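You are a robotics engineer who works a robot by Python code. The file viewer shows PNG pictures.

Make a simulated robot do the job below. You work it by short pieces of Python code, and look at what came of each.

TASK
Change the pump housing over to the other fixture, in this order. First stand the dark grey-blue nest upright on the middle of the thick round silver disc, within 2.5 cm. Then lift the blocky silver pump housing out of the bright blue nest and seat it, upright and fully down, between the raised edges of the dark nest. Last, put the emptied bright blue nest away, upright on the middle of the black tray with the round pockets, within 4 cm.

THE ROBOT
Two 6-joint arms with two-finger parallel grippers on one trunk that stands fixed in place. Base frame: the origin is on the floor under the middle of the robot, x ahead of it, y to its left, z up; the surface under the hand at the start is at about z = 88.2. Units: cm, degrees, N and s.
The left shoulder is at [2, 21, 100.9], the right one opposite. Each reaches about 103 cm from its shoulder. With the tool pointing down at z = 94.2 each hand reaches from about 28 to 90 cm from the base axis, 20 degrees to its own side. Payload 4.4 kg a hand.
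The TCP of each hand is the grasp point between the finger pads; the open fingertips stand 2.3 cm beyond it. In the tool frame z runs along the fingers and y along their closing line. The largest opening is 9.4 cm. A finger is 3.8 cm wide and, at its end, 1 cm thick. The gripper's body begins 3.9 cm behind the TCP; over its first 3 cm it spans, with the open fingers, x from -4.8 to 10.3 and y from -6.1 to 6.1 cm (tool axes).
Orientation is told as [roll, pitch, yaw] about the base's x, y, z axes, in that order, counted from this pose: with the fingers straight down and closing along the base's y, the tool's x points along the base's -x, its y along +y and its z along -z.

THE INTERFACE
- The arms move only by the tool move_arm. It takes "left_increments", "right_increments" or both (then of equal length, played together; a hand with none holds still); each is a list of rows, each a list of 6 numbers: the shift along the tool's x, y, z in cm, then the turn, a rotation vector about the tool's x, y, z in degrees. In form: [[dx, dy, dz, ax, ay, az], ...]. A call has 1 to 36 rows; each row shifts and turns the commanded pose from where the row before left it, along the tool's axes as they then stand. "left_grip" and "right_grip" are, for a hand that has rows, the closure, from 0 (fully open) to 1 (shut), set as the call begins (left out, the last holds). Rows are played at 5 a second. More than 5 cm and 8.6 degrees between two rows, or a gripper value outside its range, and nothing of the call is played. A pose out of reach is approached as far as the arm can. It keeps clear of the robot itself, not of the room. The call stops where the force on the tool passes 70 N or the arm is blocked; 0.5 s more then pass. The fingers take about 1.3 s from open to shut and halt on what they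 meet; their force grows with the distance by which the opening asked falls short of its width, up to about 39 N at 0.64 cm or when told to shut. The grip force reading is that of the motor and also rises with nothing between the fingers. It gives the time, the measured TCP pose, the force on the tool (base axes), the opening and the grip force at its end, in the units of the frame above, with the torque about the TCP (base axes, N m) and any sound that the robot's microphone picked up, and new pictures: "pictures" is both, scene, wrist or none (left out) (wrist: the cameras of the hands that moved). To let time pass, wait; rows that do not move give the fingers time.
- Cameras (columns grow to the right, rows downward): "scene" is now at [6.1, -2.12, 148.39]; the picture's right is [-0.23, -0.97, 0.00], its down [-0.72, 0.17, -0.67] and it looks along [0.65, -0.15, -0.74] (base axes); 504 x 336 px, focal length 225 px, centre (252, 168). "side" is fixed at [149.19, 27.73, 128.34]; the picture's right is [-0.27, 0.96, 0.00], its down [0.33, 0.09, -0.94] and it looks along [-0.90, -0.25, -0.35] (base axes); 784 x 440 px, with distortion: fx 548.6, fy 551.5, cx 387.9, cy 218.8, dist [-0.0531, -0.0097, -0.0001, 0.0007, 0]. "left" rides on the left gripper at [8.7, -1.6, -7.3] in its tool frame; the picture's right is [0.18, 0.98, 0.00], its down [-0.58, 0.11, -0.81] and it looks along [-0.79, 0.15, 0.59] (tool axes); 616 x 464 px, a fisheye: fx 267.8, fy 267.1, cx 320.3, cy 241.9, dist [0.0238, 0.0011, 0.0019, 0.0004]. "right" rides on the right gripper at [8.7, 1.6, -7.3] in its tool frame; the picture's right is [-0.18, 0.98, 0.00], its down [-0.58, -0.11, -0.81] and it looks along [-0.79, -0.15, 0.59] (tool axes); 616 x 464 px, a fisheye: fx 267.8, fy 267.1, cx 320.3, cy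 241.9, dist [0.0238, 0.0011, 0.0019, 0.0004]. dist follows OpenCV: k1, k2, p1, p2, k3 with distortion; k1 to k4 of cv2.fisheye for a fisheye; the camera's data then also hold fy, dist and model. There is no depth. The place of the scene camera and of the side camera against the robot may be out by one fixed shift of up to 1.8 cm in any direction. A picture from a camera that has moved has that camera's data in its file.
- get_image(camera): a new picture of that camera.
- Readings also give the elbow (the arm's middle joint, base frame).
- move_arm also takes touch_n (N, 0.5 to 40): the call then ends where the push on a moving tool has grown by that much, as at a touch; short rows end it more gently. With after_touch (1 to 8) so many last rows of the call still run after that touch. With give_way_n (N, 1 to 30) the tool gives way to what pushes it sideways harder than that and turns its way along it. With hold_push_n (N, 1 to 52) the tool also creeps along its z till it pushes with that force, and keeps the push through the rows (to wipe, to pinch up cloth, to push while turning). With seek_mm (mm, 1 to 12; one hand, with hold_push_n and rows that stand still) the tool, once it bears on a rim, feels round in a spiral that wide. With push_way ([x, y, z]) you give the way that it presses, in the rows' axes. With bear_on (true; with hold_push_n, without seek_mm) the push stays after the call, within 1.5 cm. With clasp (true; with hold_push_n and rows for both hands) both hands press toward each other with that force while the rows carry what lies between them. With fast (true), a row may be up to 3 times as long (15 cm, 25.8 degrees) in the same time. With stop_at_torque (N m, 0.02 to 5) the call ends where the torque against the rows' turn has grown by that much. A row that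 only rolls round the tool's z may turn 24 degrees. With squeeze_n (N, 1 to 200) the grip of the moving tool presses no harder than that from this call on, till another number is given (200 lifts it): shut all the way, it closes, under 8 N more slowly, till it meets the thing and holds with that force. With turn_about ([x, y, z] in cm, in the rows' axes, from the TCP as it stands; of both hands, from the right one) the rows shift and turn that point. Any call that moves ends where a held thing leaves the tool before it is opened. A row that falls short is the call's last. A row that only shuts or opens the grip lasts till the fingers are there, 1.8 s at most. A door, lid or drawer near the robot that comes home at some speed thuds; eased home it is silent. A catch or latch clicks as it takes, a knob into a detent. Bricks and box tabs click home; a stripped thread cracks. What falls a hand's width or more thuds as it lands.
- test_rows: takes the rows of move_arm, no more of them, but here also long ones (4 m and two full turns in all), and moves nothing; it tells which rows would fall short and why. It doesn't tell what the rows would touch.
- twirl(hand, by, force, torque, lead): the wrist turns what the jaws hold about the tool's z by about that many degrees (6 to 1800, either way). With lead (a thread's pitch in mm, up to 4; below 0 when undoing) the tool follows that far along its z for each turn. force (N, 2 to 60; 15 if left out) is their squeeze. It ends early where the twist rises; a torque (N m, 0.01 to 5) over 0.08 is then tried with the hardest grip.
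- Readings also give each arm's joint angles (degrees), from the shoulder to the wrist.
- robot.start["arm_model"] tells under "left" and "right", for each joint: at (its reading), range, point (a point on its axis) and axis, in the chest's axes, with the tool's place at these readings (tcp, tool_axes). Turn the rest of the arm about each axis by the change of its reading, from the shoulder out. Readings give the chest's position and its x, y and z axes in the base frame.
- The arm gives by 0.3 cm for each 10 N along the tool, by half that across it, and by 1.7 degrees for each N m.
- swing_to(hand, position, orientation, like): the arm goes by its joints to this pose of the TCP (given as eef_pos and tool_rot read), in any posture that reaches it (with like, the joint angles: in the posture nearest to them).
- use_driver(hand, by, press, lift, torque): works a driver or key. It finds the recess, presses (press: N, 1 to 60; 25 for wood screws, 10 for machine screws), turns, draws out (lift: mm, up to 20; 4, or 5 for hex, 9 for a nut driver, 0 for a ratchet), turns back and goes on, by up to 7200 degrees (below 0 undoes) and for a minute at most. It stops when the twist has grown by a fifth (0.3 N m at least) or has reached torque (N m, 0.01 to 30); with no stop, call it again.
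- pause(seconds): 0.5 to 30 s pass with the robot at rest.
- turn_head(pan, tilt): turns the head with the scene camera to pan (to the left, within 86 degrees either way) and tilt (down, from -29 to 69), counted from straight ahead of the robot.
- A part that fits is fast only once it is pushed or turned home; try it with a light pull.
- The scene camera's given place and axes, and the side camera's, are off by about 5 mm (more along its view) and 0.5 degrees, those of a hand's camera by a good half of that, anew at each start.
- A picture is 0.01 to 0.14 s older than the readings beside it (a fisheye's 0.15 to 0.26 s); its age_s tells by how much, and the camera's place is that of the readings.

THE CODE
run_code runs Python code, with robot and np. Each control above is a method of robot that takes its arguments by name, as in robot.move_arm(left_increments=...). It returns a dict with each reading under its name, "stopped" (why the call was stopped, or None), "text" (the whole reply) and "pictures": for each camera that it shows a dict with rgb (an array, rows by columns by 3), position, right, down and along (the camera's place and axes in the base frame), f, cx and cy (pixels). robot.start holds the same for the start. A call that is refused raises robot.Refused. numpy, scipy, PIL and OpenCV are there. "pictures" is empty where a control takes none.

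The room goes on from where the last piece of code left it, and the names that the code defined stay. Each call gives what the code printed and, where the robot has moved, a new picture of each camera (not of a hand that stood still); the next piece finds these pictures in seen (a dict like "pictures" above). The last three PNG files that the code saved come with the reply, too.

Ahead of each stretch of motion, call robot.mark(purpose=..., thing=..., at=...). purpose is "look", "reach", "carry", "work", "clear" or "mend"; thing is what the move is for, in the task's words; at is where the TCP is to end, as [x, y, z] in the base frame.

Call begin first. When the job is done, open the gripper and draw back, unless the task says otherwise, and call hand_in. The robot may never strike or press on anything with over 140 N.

Request:
begin()

```text
The code runs in /workdir/runs/start0.
clock: 0.0
left_eef_pos: [62.44, 32.98, 122.02]
left_tool_rot: [-0.1, -0.2, -0.1]
left_wrist_force: [-0.3, 0.1, -0.7]
left_wrist_torque: [-0.03, 0.0, 0.0]
left_gripper_width: 9.41
left_grip_force: 0.1
left_joint angles: [-8.2, 23.6, 0.0, 77.2, -19.9, 82.5, 11.3]
left_elbow: [24.41, 32.0, 140.58]
right_eef_pos: [65.3, -31.74, 113.92]
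right_tool_rot: [0.0, 0.0, 0.1]
right_wrist_force: [0.6, 0.6, -0.5]
right_wrist_torque: [0.01, -0.01, 0.01]
right_gripper_width: 9.39
right_grip_force: 0.0
right_joint angles: [-6.4, 28.5, 0.0, 81.6, -20.8, 73.3, 13.0]
right_elbow: [27.44, -31.56, 138.67]
chest position: [-0.06, -0.1, 100.83]
chest axes: [[1.0, 0.0, 0.0], [0.0, 1.0, 0.0], [0.0, 0.0, 1.0]]
head pan, tilt: [-13.1, 47.8]
at 0 s; pictures: scene, right, left, side
```

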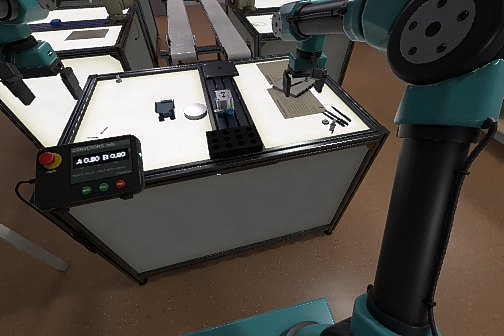

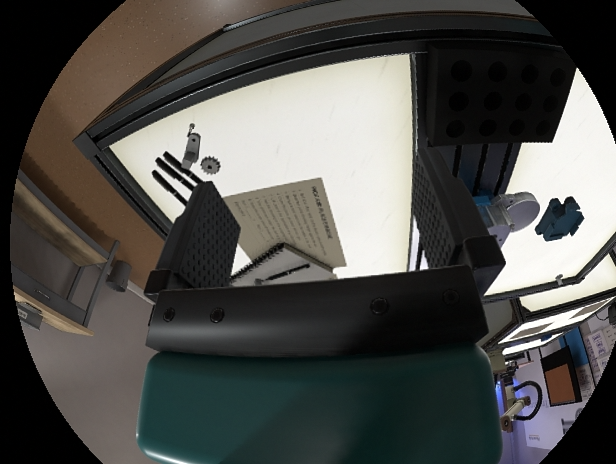

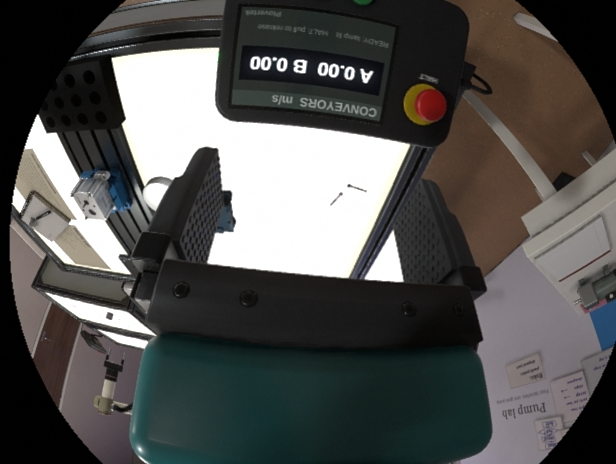

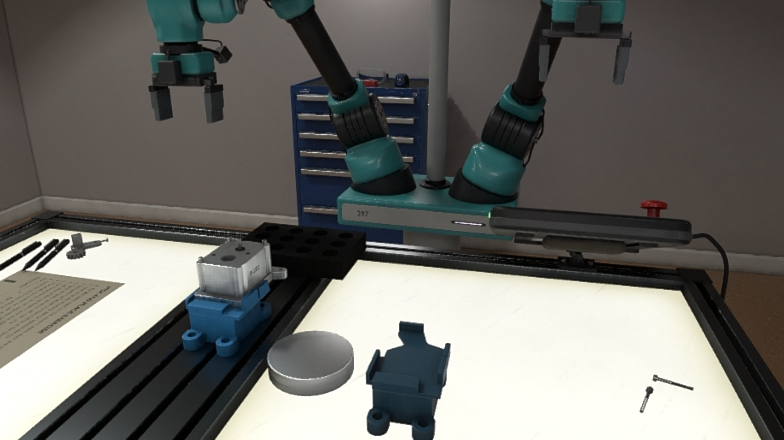

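```python
import numpy as np, cv2
from PIL import Image
print(robot.start.keys())
for k,v in robot.start['pictures'].items():
    print(k,{a:(b if a!='rgb' else b.shape) for a,b in v.items()})
print(robot.start['arm_model'])
def crop(p,box,s,name):
    im=Image.fromarray(p['rgb']).crop(box); im=im.resize((im.width*s,im.height*s),Image.BICUBIC); im.save(name)
P0=robot.start['pictures']
crop(P0['side'],(160,200,480,440),4,'a.png')
crop(P0['scene'],(140,50,290,170),8,'b.png')
crop(P0['right'],(400,30,616,270),4,'c.png')
```

```text
dict_keys(['stopped', 'text', 'clock', 'left_eef_pos', 'left_tool_rot', 'left_wrist_force', 'left_wrist_torque', 'left_gripper_width', 'left_grip_force', 'left_joint angles', 'left_elbow', 'right_eef_pos', 'right_tool_rot', 'right_wrist_force', 'right_wrist_torque', 'right_gripper_width', 'right_grip_force', 'right_joint angles', 'right_elbow', 'chest position', 'chest axes', 'head pan, tilt', 'pictures', 'arm_model'])
scene {'position': array([  6.1 ,  -2.12, 148.39]), 'right': array([-0.2272, -0.9739,  0.    ]), 'down': array([-0.7211,  0.1682, -0.6721]), 'along': array([ 0.6545, -0.1527, -0.7405]), 'f': 225.3, 'cx': 252.0, 'cy': 168.0, 'age_s': 0.122, 'rgb': (336, 504, 3)}
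right {'position': array([ 56.57, -30.1 , 121.16]), 'right': array([ 0.1841,  0.9829, -0.0012]), 'down': array([ 0.5811, -0.1079,  0.8067]), 'along': array([ 0.7927, -0.1492, -0.591 ]), 'f': 267.8, 'cx': 320.3, 'cy': 241.9, 'fy': 267.1, 'dist': array([0.0238, 0.0011, 0.0019, 0.0004]), 'model': 'fisheye', 'age_s': 0.243, 'rgb': (464, 616, 3)}
left {'position': array([ 53.74,  31.56, 129.26]), 'right': array([-0.1847,  0.9828, -0.003 ]), 'down': array([0.5791, 0.1114, 0.8075]), 'along': array([ 0.794 ,  0.1474, -0.5898]), 'f': 267.8, 'cx': 320.3, 'cy': 241.9, 'fy': 267.1, 'dist': array([0.0238, 0.0011, 0.0019, 0.0004]), 'model': 'fisheye', 'age_s': 0.234, 'rgb': (464, 616, 3)}
side {'position': array([149.19,  27.73, 128.34]), 'right': array([-0.2707,  0.9627,  0.    ]), 'down': array([ 0.3346,  0.0941, -0.9377]), 'along': array([-0.9027, -0.2538, -0.3476]), 'f': 548.6, 'cx': 387.9, 'cy': 218.8, 'fy': 551.5, 'dist': array([-0.0531, -0.0097, -0.0001,  0.0007,  0.    ]), 'model': 'radial', 'age_s': 0.112, 'rgb': (440, 784, 3)}
{'left': {'at': [-8.18, 23.61, 0.0, 77.24, -19.93, 82.47, 11.33], 'range': [[-129.0, 129.0], [-84.0, 118.0], [0.0, 0.0], [2.0, 147.0], [-164.0, 164.0], [-115.0, 115.0], [-172.0, 172.0]], 'point': [[2.0, 14.84, -16.77], [2.0, 20.96, 0.0], [7.56, 24.62, 12.35], [24.26, 32.09, 39.8], [36.55, 31.04, 42.09], [62.42, 33.04, 38.84], [62.44, 33.03, 31.84]], 'axis': [[0.0, 0.3429, 0.9394], [0.1422, 0.9298, -0.3394], [0.0, 0.0, 0.0], [0.1422, 0.9298, -0.3394], [-0.9722, 0.1957, 0.1289], [0.1972, 0.9804, -0.0015], [-0.0018, 0.0019, 1.0]], 'slides': [False, False, False, False, False, False, False], 'tcp': [62.46, 33.01, 21.14], 'tool_axes': [[-1.0, 0.0008, -0.0018], [0.0008, 1.0, -0.0018], [0.0018, -0.0019, -1.0]]}, 'right': {'at': [-6.38, 28.53, 0.0, 81.62, -20.84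, 73.26, 13.04], 'range': [[-129.0, 129.0], [-84.0, 118.0], [0.0, 0.0], [2.0, 147.0], [-164.0, 164.0], [-115.0, 115.0], [-172.0, 172.0]], 'point': [[2.0, -14.84, -16.77], [2.0, -20.96, 0.0], [8.66, -24.49, 11.83], [27.78, -31.67, 37.74], [40.24, -30.28, 37.99], [65.33, -31.72, 30.74], [65.33, -31.72, 23.74]], 'axis': [[0.0, 0.3429, -0.9394], [-0.1111, 0.9336, 0.3408], [0.0, 0.0, 0.0], [-0.1111, 0.9336, 0.3408], [0.9329, 0.2161, -0.288], [-0.2257, 0.9742, 0.0001], [0.0, 0.0001, -1.0]], 'slides': [False, False, False, False, False, False, False], 'tcp': [65.33, -31.72, 13.04], 'tool_axes': [[-1.0, 0.0, 0.0], [0.0, 1.0, 0.0001], [0.0, 0.0001, -1.0]]}}
at 0 s; pictures: a.png, b.png, c.png
```

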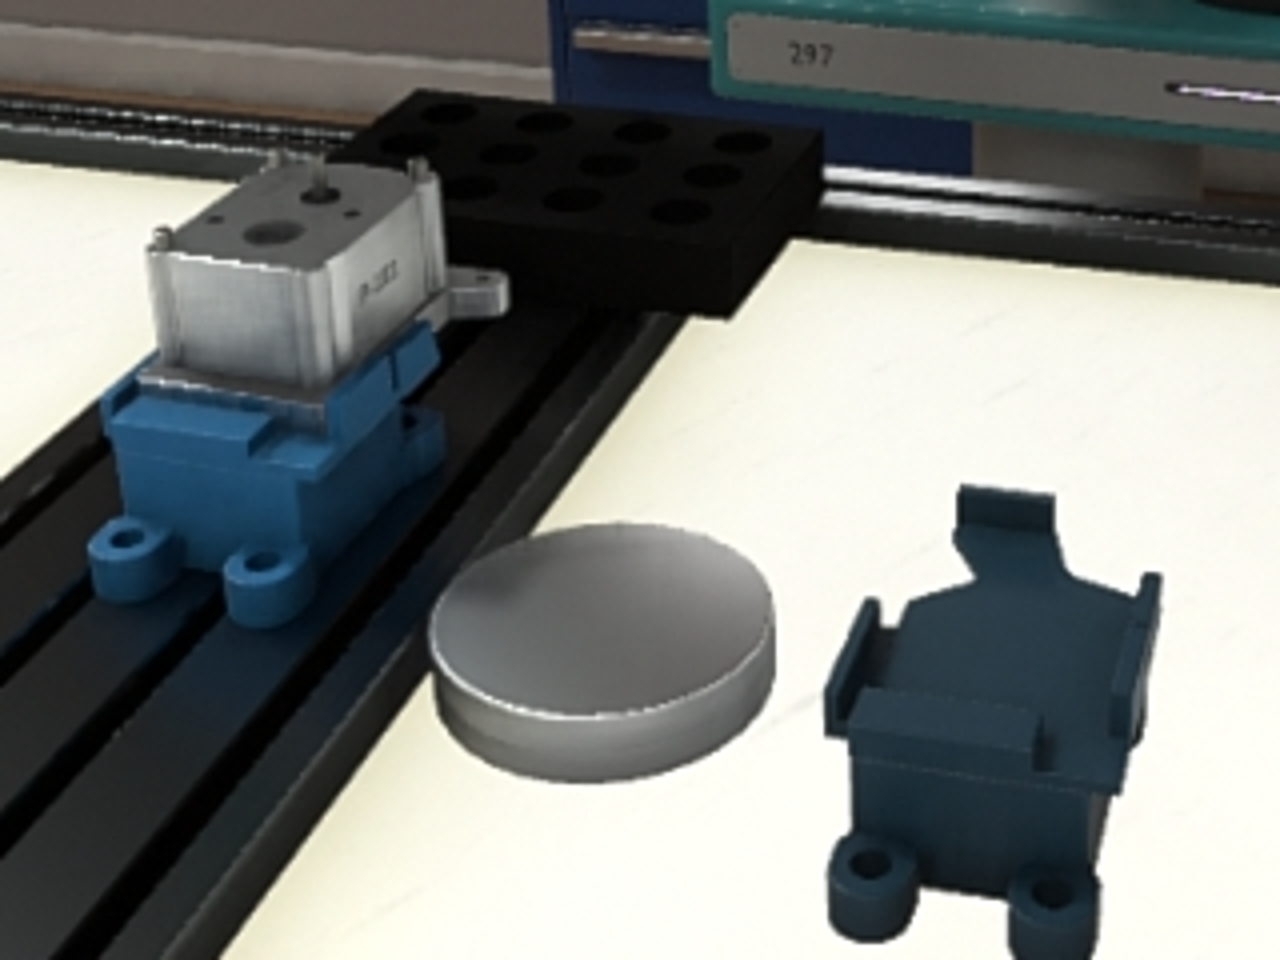

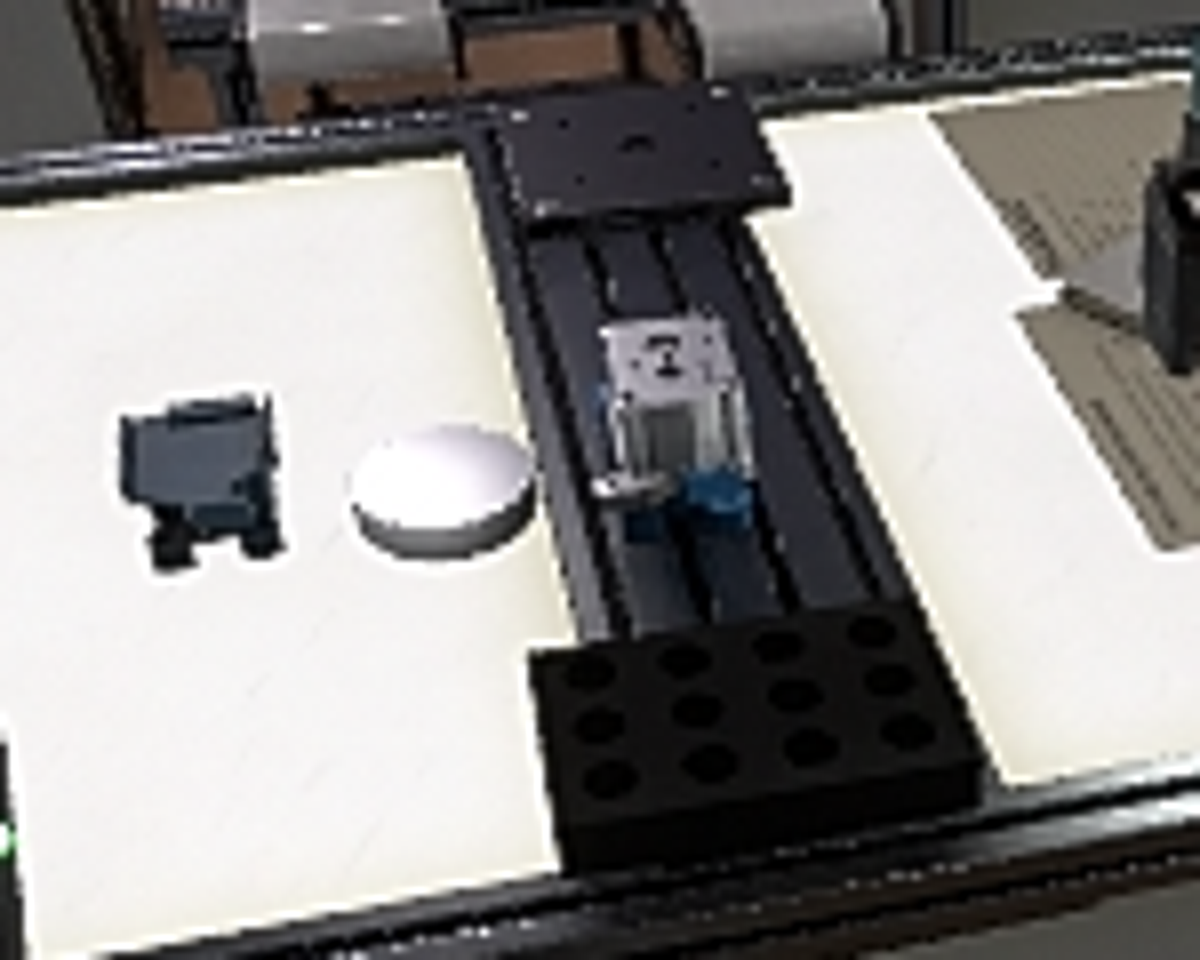

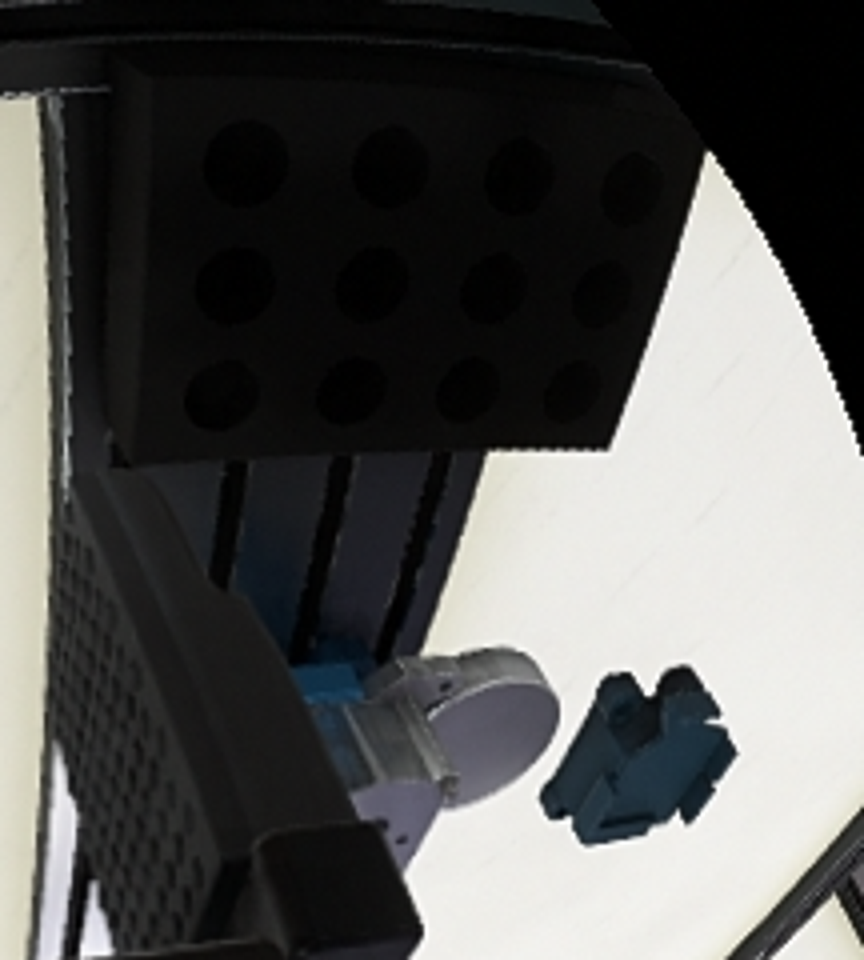

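```python
def ray(p,u,v):
    f=p['f']; fy=p.get('fy',f); m=p.get('model')
    K=np.array([[f,0,p['cx']],[0,fy,p['cy']],[0,0,1.]])
    if m=='fisheye':
        xd=(u-p['cx'])/f; yd=(v-p['cy'])/fy; td=np.hypot(xd,yd); k=p['dist']; t=td
        for _ in range(30):
            t=td/(1+k[0]*t**2+k[1]*t**4+k[2]*t**6+k[3]*t**8)
        d=np.array([xd/td*np.sin(t),yd/td*np.sin(t),np.cos(t)])
    elif m=='radial':
        q=cv2.undistortPoints(np.array([[[u,v]]],float),K,np.array(p['dist']))[0,0]; d=np.array([q[0],q[1],1])
    else: d=np.array([(u-p['cx'])/f,(v-p['cy'])/fy,1])
    w=d[0]*np.array(p['right'])+d[1]*np.array(p['down'])+d[2]*np.array(p['along'])
    return np.array(p['position'],float),w/np.linalg.norm(w)
def proj(p,X):
    X=np.atleast_2d(np.array(X,float))-p['position']
    c=np.stack([X@p['right'],X@p['down'],X@p['along']],1)
    f=p['f']; fy=p.get('fy',f); m=p.get('model')
    if m=='fisheye':
        r=np.hypot(c[:,0],c[:,1]); t=np.arctan2(r,c[:,2]); k=p['dist']
        td=t*(1+k[0]*t**2+k[1]*t**4+k[2]*t**6+k[3]*t**8)
        x=c[:,0]/r*td; y=c[:,1]/r*td
    else:
        x=c[:,0]/c[:,2]; y=c[:,1]/c[:,2]
        if m=='radial':
            k1,k2,p1,p2,k3=p['dist']; r2=x*x+y*y; s=1+k1*r2+k2*r2**2+k3*r2**3
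            x,y=x*s+2*p1*x*y+p2*(r2+2*x*x), y*s+p1*(r2+2*y*y)+2*p2*x*y
    return np.stack([x*f+p['cx'],y*fy+p['cy']],1)
def onz(p,u,v,z):
    o,d=ray(p,u,v); return o+d*(z-o[2])/d[2]
def tri(obs):
    A=np.zeros((3,3));b=np.zeros(3);R=[]
    for p,u,v in obs:
        o,d=ray(p,u,v); M=np.eye(3)-np.outer(d,d); A+=M;b+=M@o;R.append((o,M))
    X=np.linalg.solve(A,b); return X.round(2),[round(float(np.linalg.norm(M@(X-o))),2) for o,M in R]
def crop(p,box,s,name,gam=1.0,grid=10,marks=None):
    from PIL import ImageDraw
    a=p['rgb'].astype(float)/255
    a=(a**gam*255).astype(np.uint8)
    im=Image.fromarray(a).crop(box); im=im.resize((im.width*s,im.height*s),Image.BICUBIC)
    d=ImageDraw.Draw(im)
    if grid:
        for u in range(-(-box[0]//grid)*grid,box[2],grid):
            x=(u-box[0]+.5)*s; d.line([x,0,x,8],fill=(255,0,0)); d.text((x+2,8),str(u),fill=(255,0,0))
        for v in range(-(-box[1]//grid)*grid,box[3],grid):
            y=(v-box[1]+.5)*s; d.line([0,y,8,y],fill=(255,0,0)); d.text((10,y-4),str(v),fill=(255,0,0))
    if marks is not None:
        for u,v in marks:
            x=(u-box[0]+.5)*s;y=(v-box[1]+.5)*s; d.ellipse([x-3,y-3,x+3,y+3],outline=(255,0,0))
    im.save(name)
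crop(P0['left'],(30,130,260,260),5,'a.png',0.7)
crop(P0['side'],(350,305,470,440),8,'b.png',0.6)
crop(P0['side'],(170,215,310,370),7,'c.png',0.8)
```

```text
at 0 s; pictures: a.png, b.png, c.png
```

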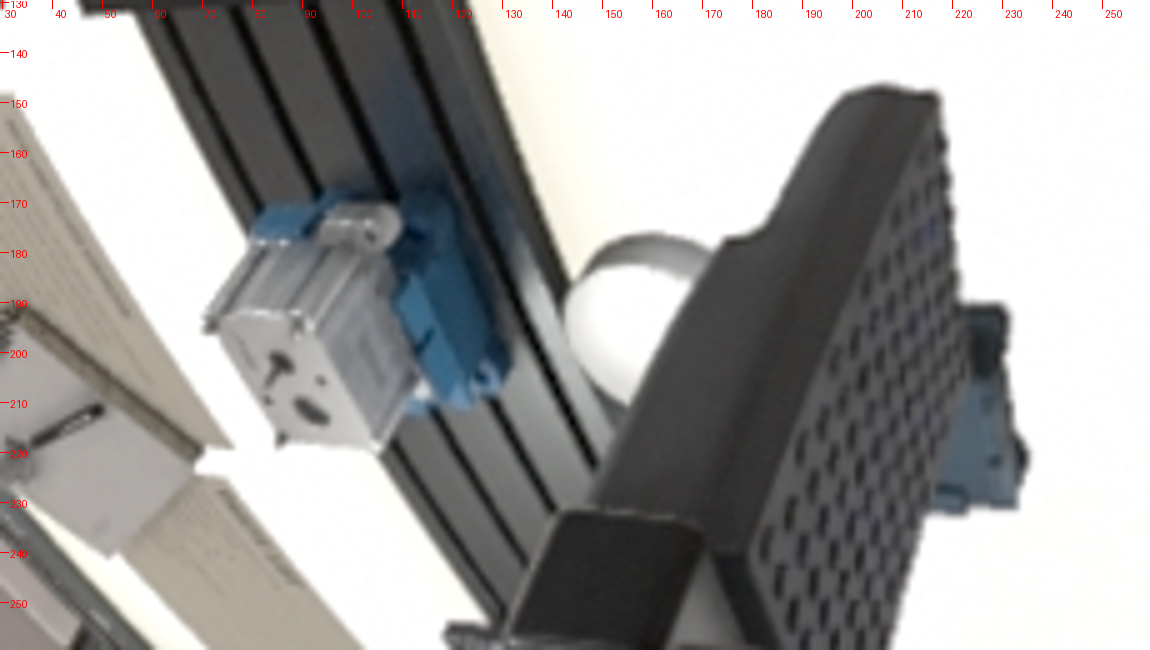

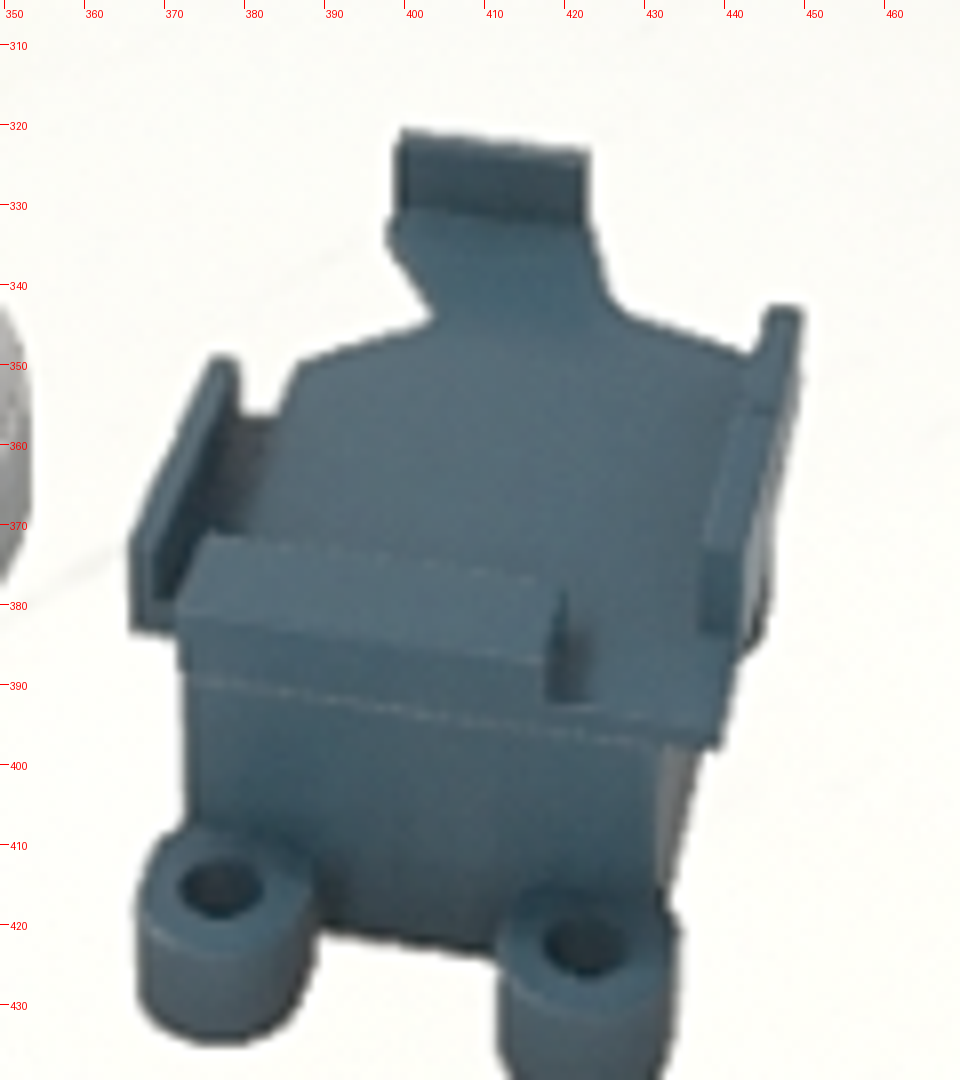

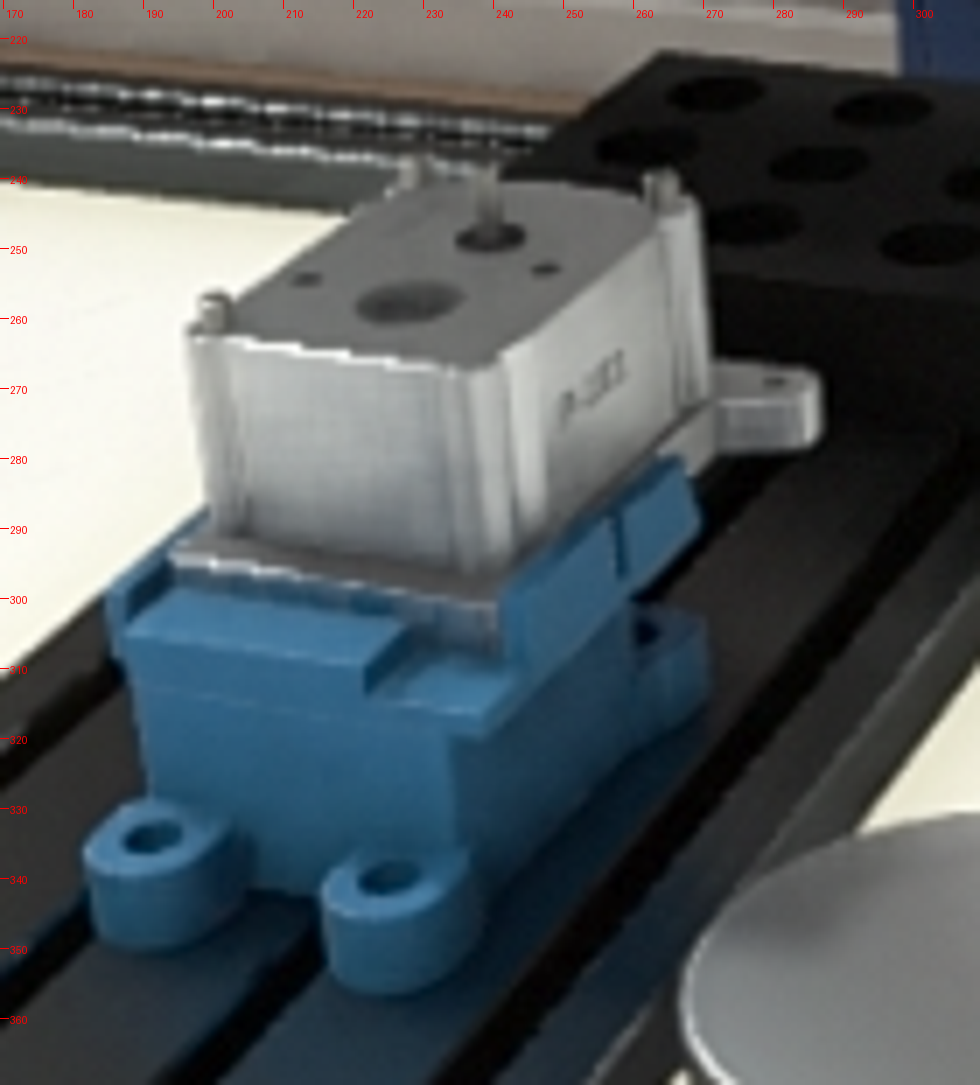

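```python
crop(P0['right'],(480,170,600,260),9,'a.png',0.55)
crop(P0['scene'],(145,80,245,130),12,'b.png',0.6)
crop(P0['right'],(410,30,590,160),6,'c.png',0.45)
```

```text
at 0 s; pictures: a.png, b.png, c.png
```

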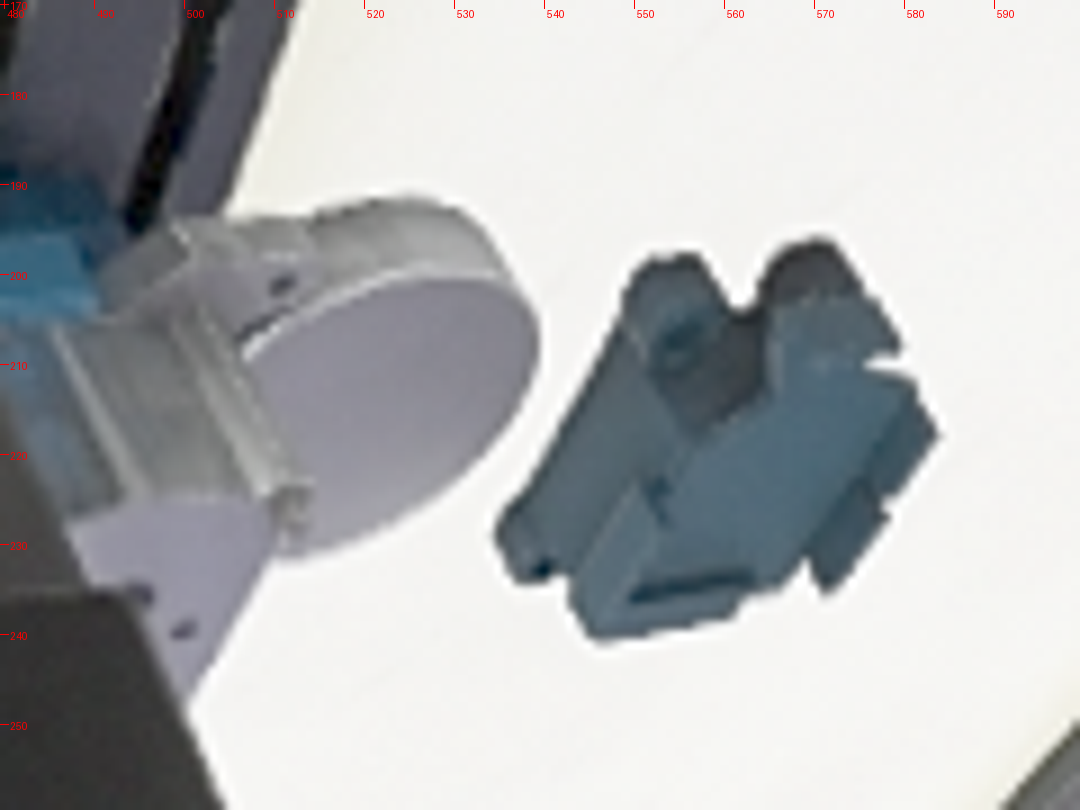

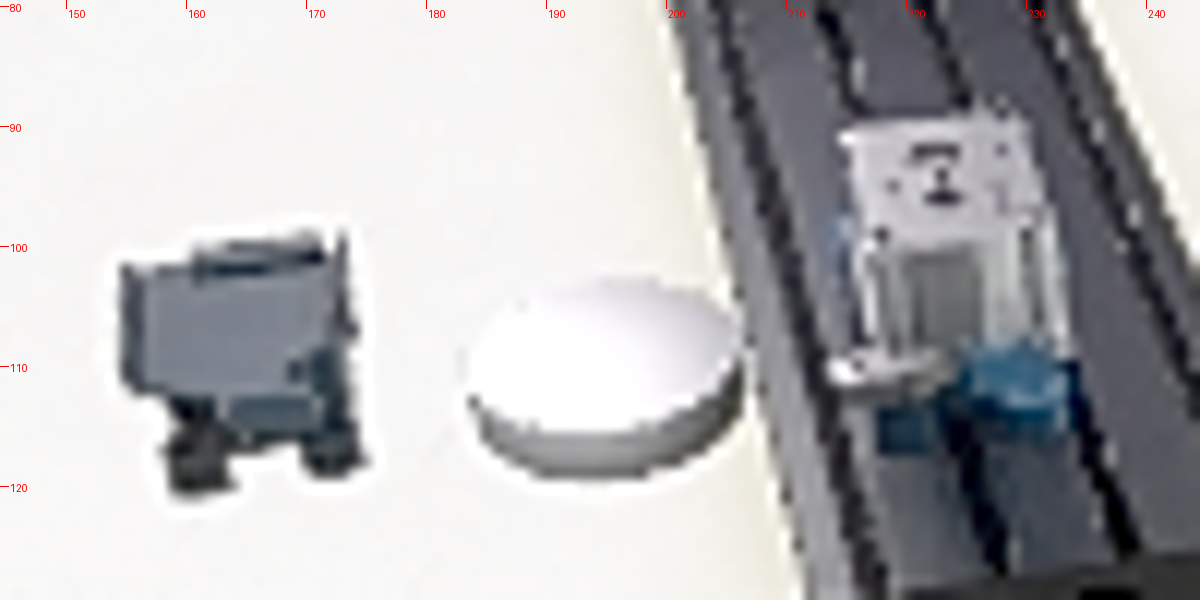

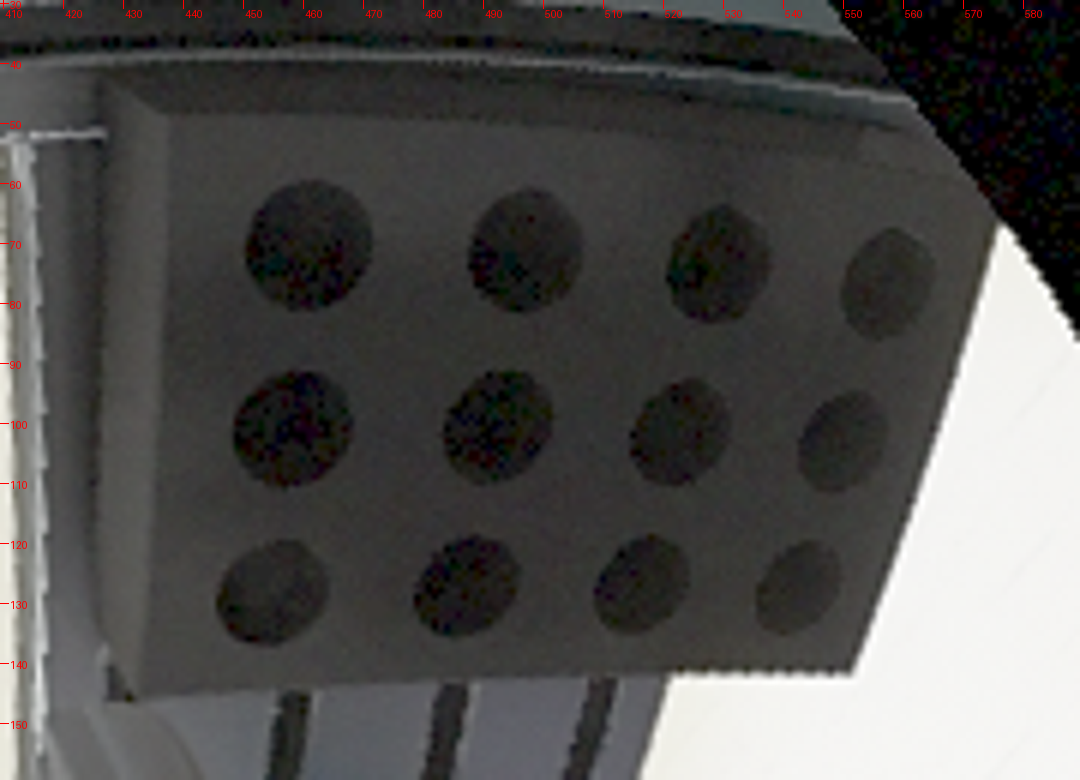

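```python
S,R,L,C=P0['side'],P0['right'],P0['left'],P0['scene']
print('ear',tri([(S,280,269),(R,511,201),(L,104,176.5),(C,216,109)]))
print('ear RL',tri([(R,511,201),(L,104,176.5)]))
print('h1',tri([(S,247.3,252.8),(R,499.8,239.5),(L,93.6,205.7),(C,219,95)]))
print('h1 RL',tri([(R,499.8,239.5),(L,93.6,205.7)]))
print('h2',tri([(S,213.3,254.2),(L,83.2,209.5),(C,228,92)]))
crop(L,(30,45,140,145),9,'a.png',0.45)
crop(S,(240,215,375,285),8,'b.png',0.45)
crop(C,(200,120,270,165),14,'c.png',0.45)
```

```text
ear (array([86.48, -5.52, 95.55]), [0.34, 0.59, 0.44, 1.13])
ear RL (array([86.04, -5.25, 95.34]), [0.04, 0.04])
h1 (array([90.74, -7.83, 99.5 ]), [0.31, 0.46, 0.29, 0.8])
h1 RL (array([90.32, -7.64, 99.42]), [0.04, 0.04])
h2 (array([ 92.61, -11.99,  99.48]), [0.24, 0.45, 0.62])
at 0 s; pictures: a.png, b.png, c.png
```

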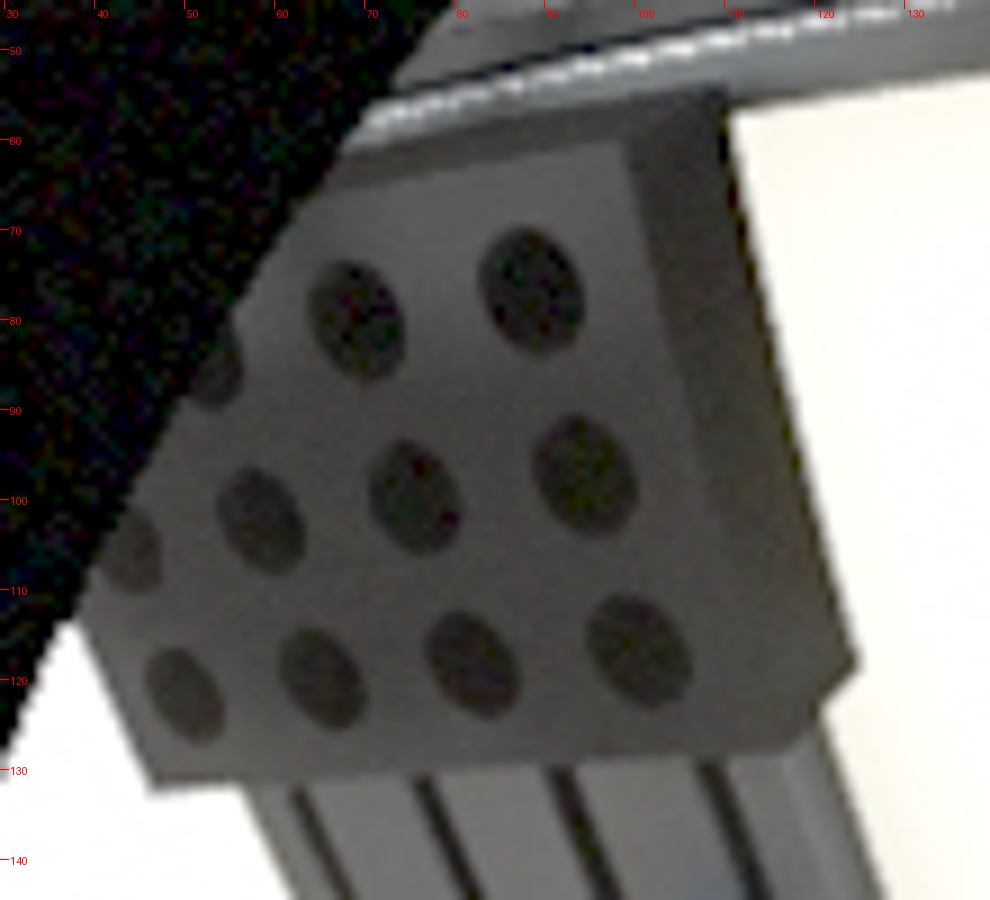

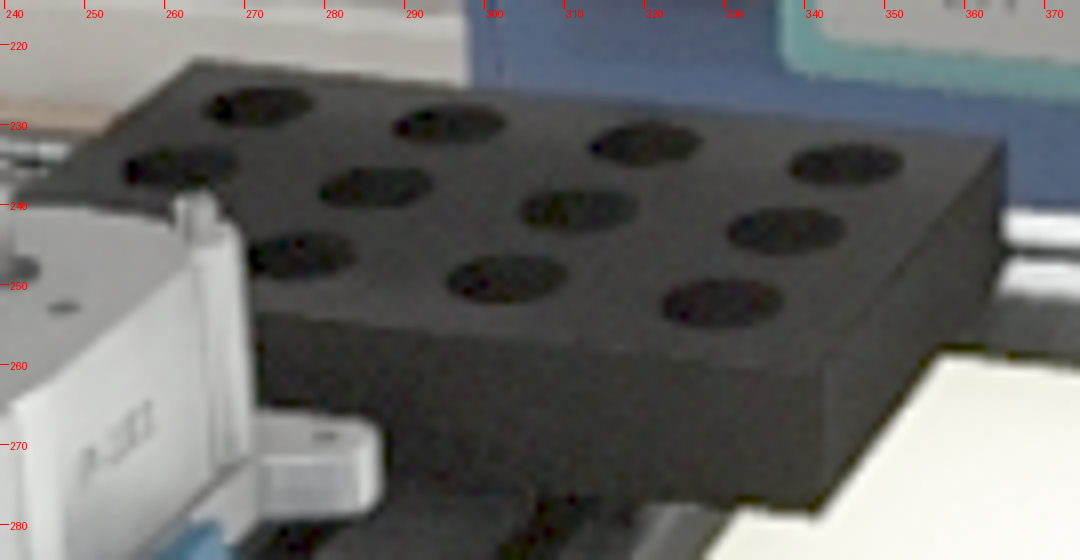

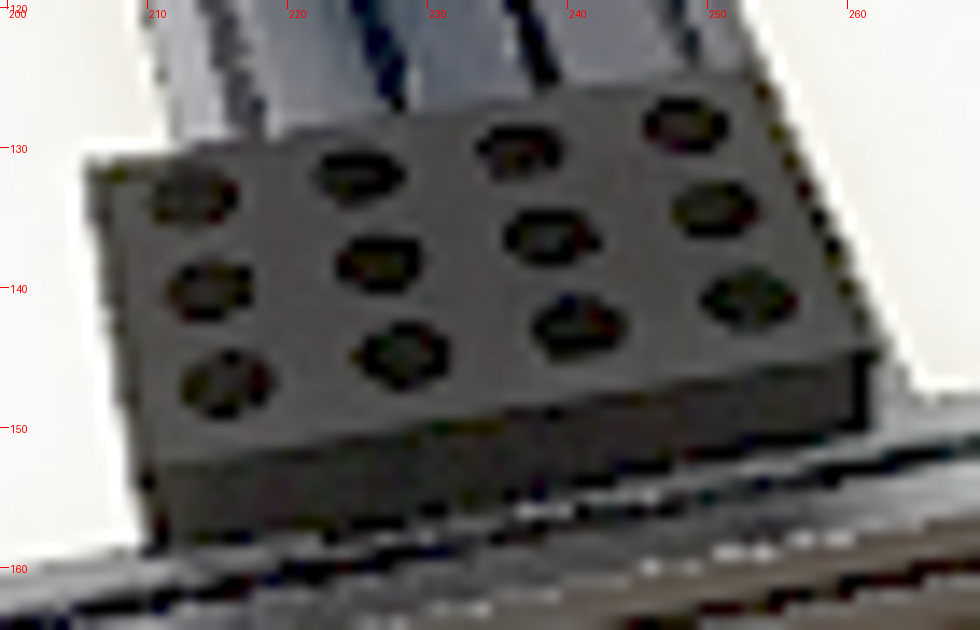

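```python
oL={(0,0):(88.5,76.7),(0,1):(69,80),(1,0):(94.5,97.5),(1,1):(75.6,99.8),(1,2):(58.4,102.2),(2,0):(100.5,116.8),(2,1):(82,118.3),(2,2):(65.3,119.9),(2,3):(50,121.7),'ear':(104,176.5),'h1':(93.6,205.7),'h2':(83.2,209.5)}
oR={(0,3):(460.8,70.3),(0,2):(497,71),(0,1):(529.2,73.3),(0,0):(557.3,76.7),(1,3):(458.2,100.8),(1,2):(492.4,100.5),(1,1):(522.6,101.4),(1,0):(549.8,103),(2,3):(454.8,128),(2,2):(487.3,127),(2,1):(516.3,126.7),(2,0):(542.4,127.2),'ear':(511,201),'h1':(499.8,239.5)}
oS={(0,3):(271.8,227.8),(0,2):(295.5,230),(0,1):(320,232.4),(0,0):(345.2,234.9),(1,3):(262,235.2),(1,2):(286.5,237.8),(1,1):(311.8,240.6),(1,0):(337.8,243.2),(2,2):(276.7,246.4),(2,1):(302.8,249.2),(2,0):(329.8,252.3),'ear':(280,269),'h1':(247.3,252.8),'h2':(213.3,254.2)}
oC={(2,0):(213.3,133.5),(2,1):(225,132),(2,2):(236.6,130.2),(2,3):(248.4,128.4),(1,0):(214.5,140),(1,1):(226.6,138.3),(1,2):(238.7,136.3),(1,3):(250.6,134.4),(0,0):(215.8,146.8),(0,1):(228.3,144.8),(0,2):(240.8,142.9),(0,3):(253,140.9),'ear':(216,109),'h1':(219,95),'h2':(228,92)}
for k in oL:
    if k in oR:
        X,r=tri([(L,*oL[k]),(R,*oR[k])])
        print(k,X,r,'side err',(np.array(oS[k])-proj(S,X)[0]).round(1) if k in oS else None,'scene err',(np.array(oC[k])-proj(C,X)[0]).round(1))
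```

```text
(0, 0) [66.31 -2.75 93.06] [0.11, 0.11] side err [-2.8  1.7] scene err [ 0.4 -3.5]
(0, 1) [66.35 -7.38 93.06] [0.12, 0.12] side err [-2.9  1.8] scene err [ 0.1 -3.4]
(1, 0) [70.13 -2.7  93.03] [0.12, 0.12] side err [-2.7  1.5] scene err [ 0.5 -3.4]
(1, 1) [70.21 -7.34 93.  ] [0.11, 0.11] side err [-2.7  1.5] scene err [ 0.1 -3.1]
(1, 2) [ 70.24 -11.95  93.04] [0.1, 0.1] side err [-3.   1.7] scene err [ 0.  -3.1]
(2, 0) [73.93 -2.64 93.06] [0.11, 0.11] side err [-2.8  1.9] scene err [ 0.6 -3.4]
(2, 1) [74.   -7.27 93.04] [0.11, 0.11] side err [-3.   1.6] scene err [ 0.2 -3. ]
(2, 2) [ 74.06 -11.88  93.03] [0.1, 0.1] side err [-3.2  1.7] scene err [-0. -3.]
(2, 3) [ 74.11 -16.55  93.03] [0.11, 0.11] side err None scene err [-0. -3.]
ear [86.04 -5.25 95.34] [0.04, 0.04] side err [-3.6  2.2] scene err [ 1.  -3.9]
h1 [90.32 -7.64 99.42] [0.04, 0.04] side err [-3.5  2.9] scene err [ 0.6 -2.8]
at 0 s; pictures: none, as the robot has not moved
```

```python
from scipy.optimize import least_squares
from scipy.spatial.transform import Rotation as Rot
pts={k:tri([(L,*oL[k]),(R,*oR[k])])[0] for k in oL if k in oR}
def adj(p,x):
    q=dict(p); M=Rot.from_rotvec(np.radians(x[3:6])).as_matrix()
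    q['position']=np.array(p['position'])+x[:3]
    for a in('right','down','along'): q[a]=M@np.array(p[a])
    return q
def fitcam(p,o,pts,sp=1.0,sr=0.5,spx=0.4):
    ks=[k for k in o if k in pts]
    f=lambda x:np.r_[((proj(adj(p,x),[pts[k] for k in ks])-np.array([o[k] for k in ks]))/spx).ravel(),x[:3]/sp,x[3:]/sr]
    r=least_squares(f,np.zeros(6)); print(r.x.round(2),np.abs(r.fun[:-6]*spx).max().round(2)); return r.x
xS=fitcam(S,oS,pts); xC=fitcam(C,oC,pts)
S2=adj(S,xS); C2=adj(C,xC)
# dark nest
print('foot hole far -y',tri([(S2,377,415.5),(R,539.5,232.5)]))
for nm,(u,v) in dict(footA=(377,415.5),footB=(422.5,422.7)).items():
    for z in (89.5,90,90.5): print(nm,z,onz(S2,u,v,z).round(2))
print('wall +y far top',tri([(S2,440,373.5),(R,571.5,235),(C2,155,101.7)]))
print('wall +y near top',tri([(S2,447.5,343),(R,583.5,217.7)]))
print('block far -y top',tri([(S2,372,381),(R,546.5,240.5)]))
print('tab',tri([(S2,423,323.3),(R,579.5,208.5)]))
# disc
for z in (90,90.3,90.6):
    print(z,[onz(S2,u,v,z).round(1) for u,v in [(267.3,356),(353.6,353),(312,330.7),(308,378.8)]])
    print(z,[onz(R,u,v,z).round(1) for u,v in [(539.3,208),(528,200.3),(512,231.7),(507,209.5),(527,225)]])
crop(S,(255,320,365,405),9,'a.png',1.0)
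```

```text
[-0.44  0.16  0.38  0.04 -0.13 -0.12] 0.29
[-0.91  0.03  0.11 -0.16  0.47  0.4 ] 0.8
foot hole far -y (array([104.69,  14.25,  89.6 ]), [0.18, 0.18])
footA 89.5 [104.42  14.34  89.5 ]
footA 90 [104.98  14.51  90.  ]
footA 90.5 [105.55  14.68  90.5 ]
footB 89.5 [104.21  19.17  89.5 ]
footB 90 [104.77  19.28  90.  ]
footB 90.5 [105.34  19.39  90.5 ]
wall +y far top (array([101.11,  20.19,  93.57]), [0.08, 0.21, 0.22])
wall +y near top (array([95.2 , 20.05, 93.58]), [0.02, 0.02])
block far -y top (array([103.31,  13.55,  92.94]), [0.06, 0.06])
tab (array([91.89, 16.4 , 93.58]), [0.07, 0.07])
90 [array([98.5, -1.3, 90. ]), array([95. ,  8.5, 90. ]), array([91.7,  1.7, 90. ]), array([101.3,   5.2,  90. ])]
90 [array([95. ,  8.5, 90. ]), array([92.3,  4.2, 90. ]), array([102.3,   4.4,  90. ]), array([94.5, -0.2, 90. ]), array([100.5,   7.8,  90. ])]
90.3 [array([98.9, -1.1, 90.3]), array([95.4,  8.7, 90.3]), array([92.2,  1.9, 90.3]), array([101.6,   5.4,  90.3])]
90.3 [array([94.6,  8.2, 90.3]), array([91.9,  3.8, 90.3]), array([101.9,   4.1,  90.3]), array([94.1, -0.4, 90.3]), array([100. ,   7.4,  90.3])]
90.6 [array([99.3, -0.9, 90.6]), array([95.8,  8.8, 90.6]), array([92.6,  2.1, 90.6]), array([102. ,   5.5,  90.6])]
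90.6 [array([94.2,  7.8, 90.6]), array([91.6,  3.5, 90.6]), array([101.5,   3.7,  90.6]), array([93.7, -0.7, 90.6]), array([99.6,  7. , 90.6])]
at 0 s; pictures: a.png
```

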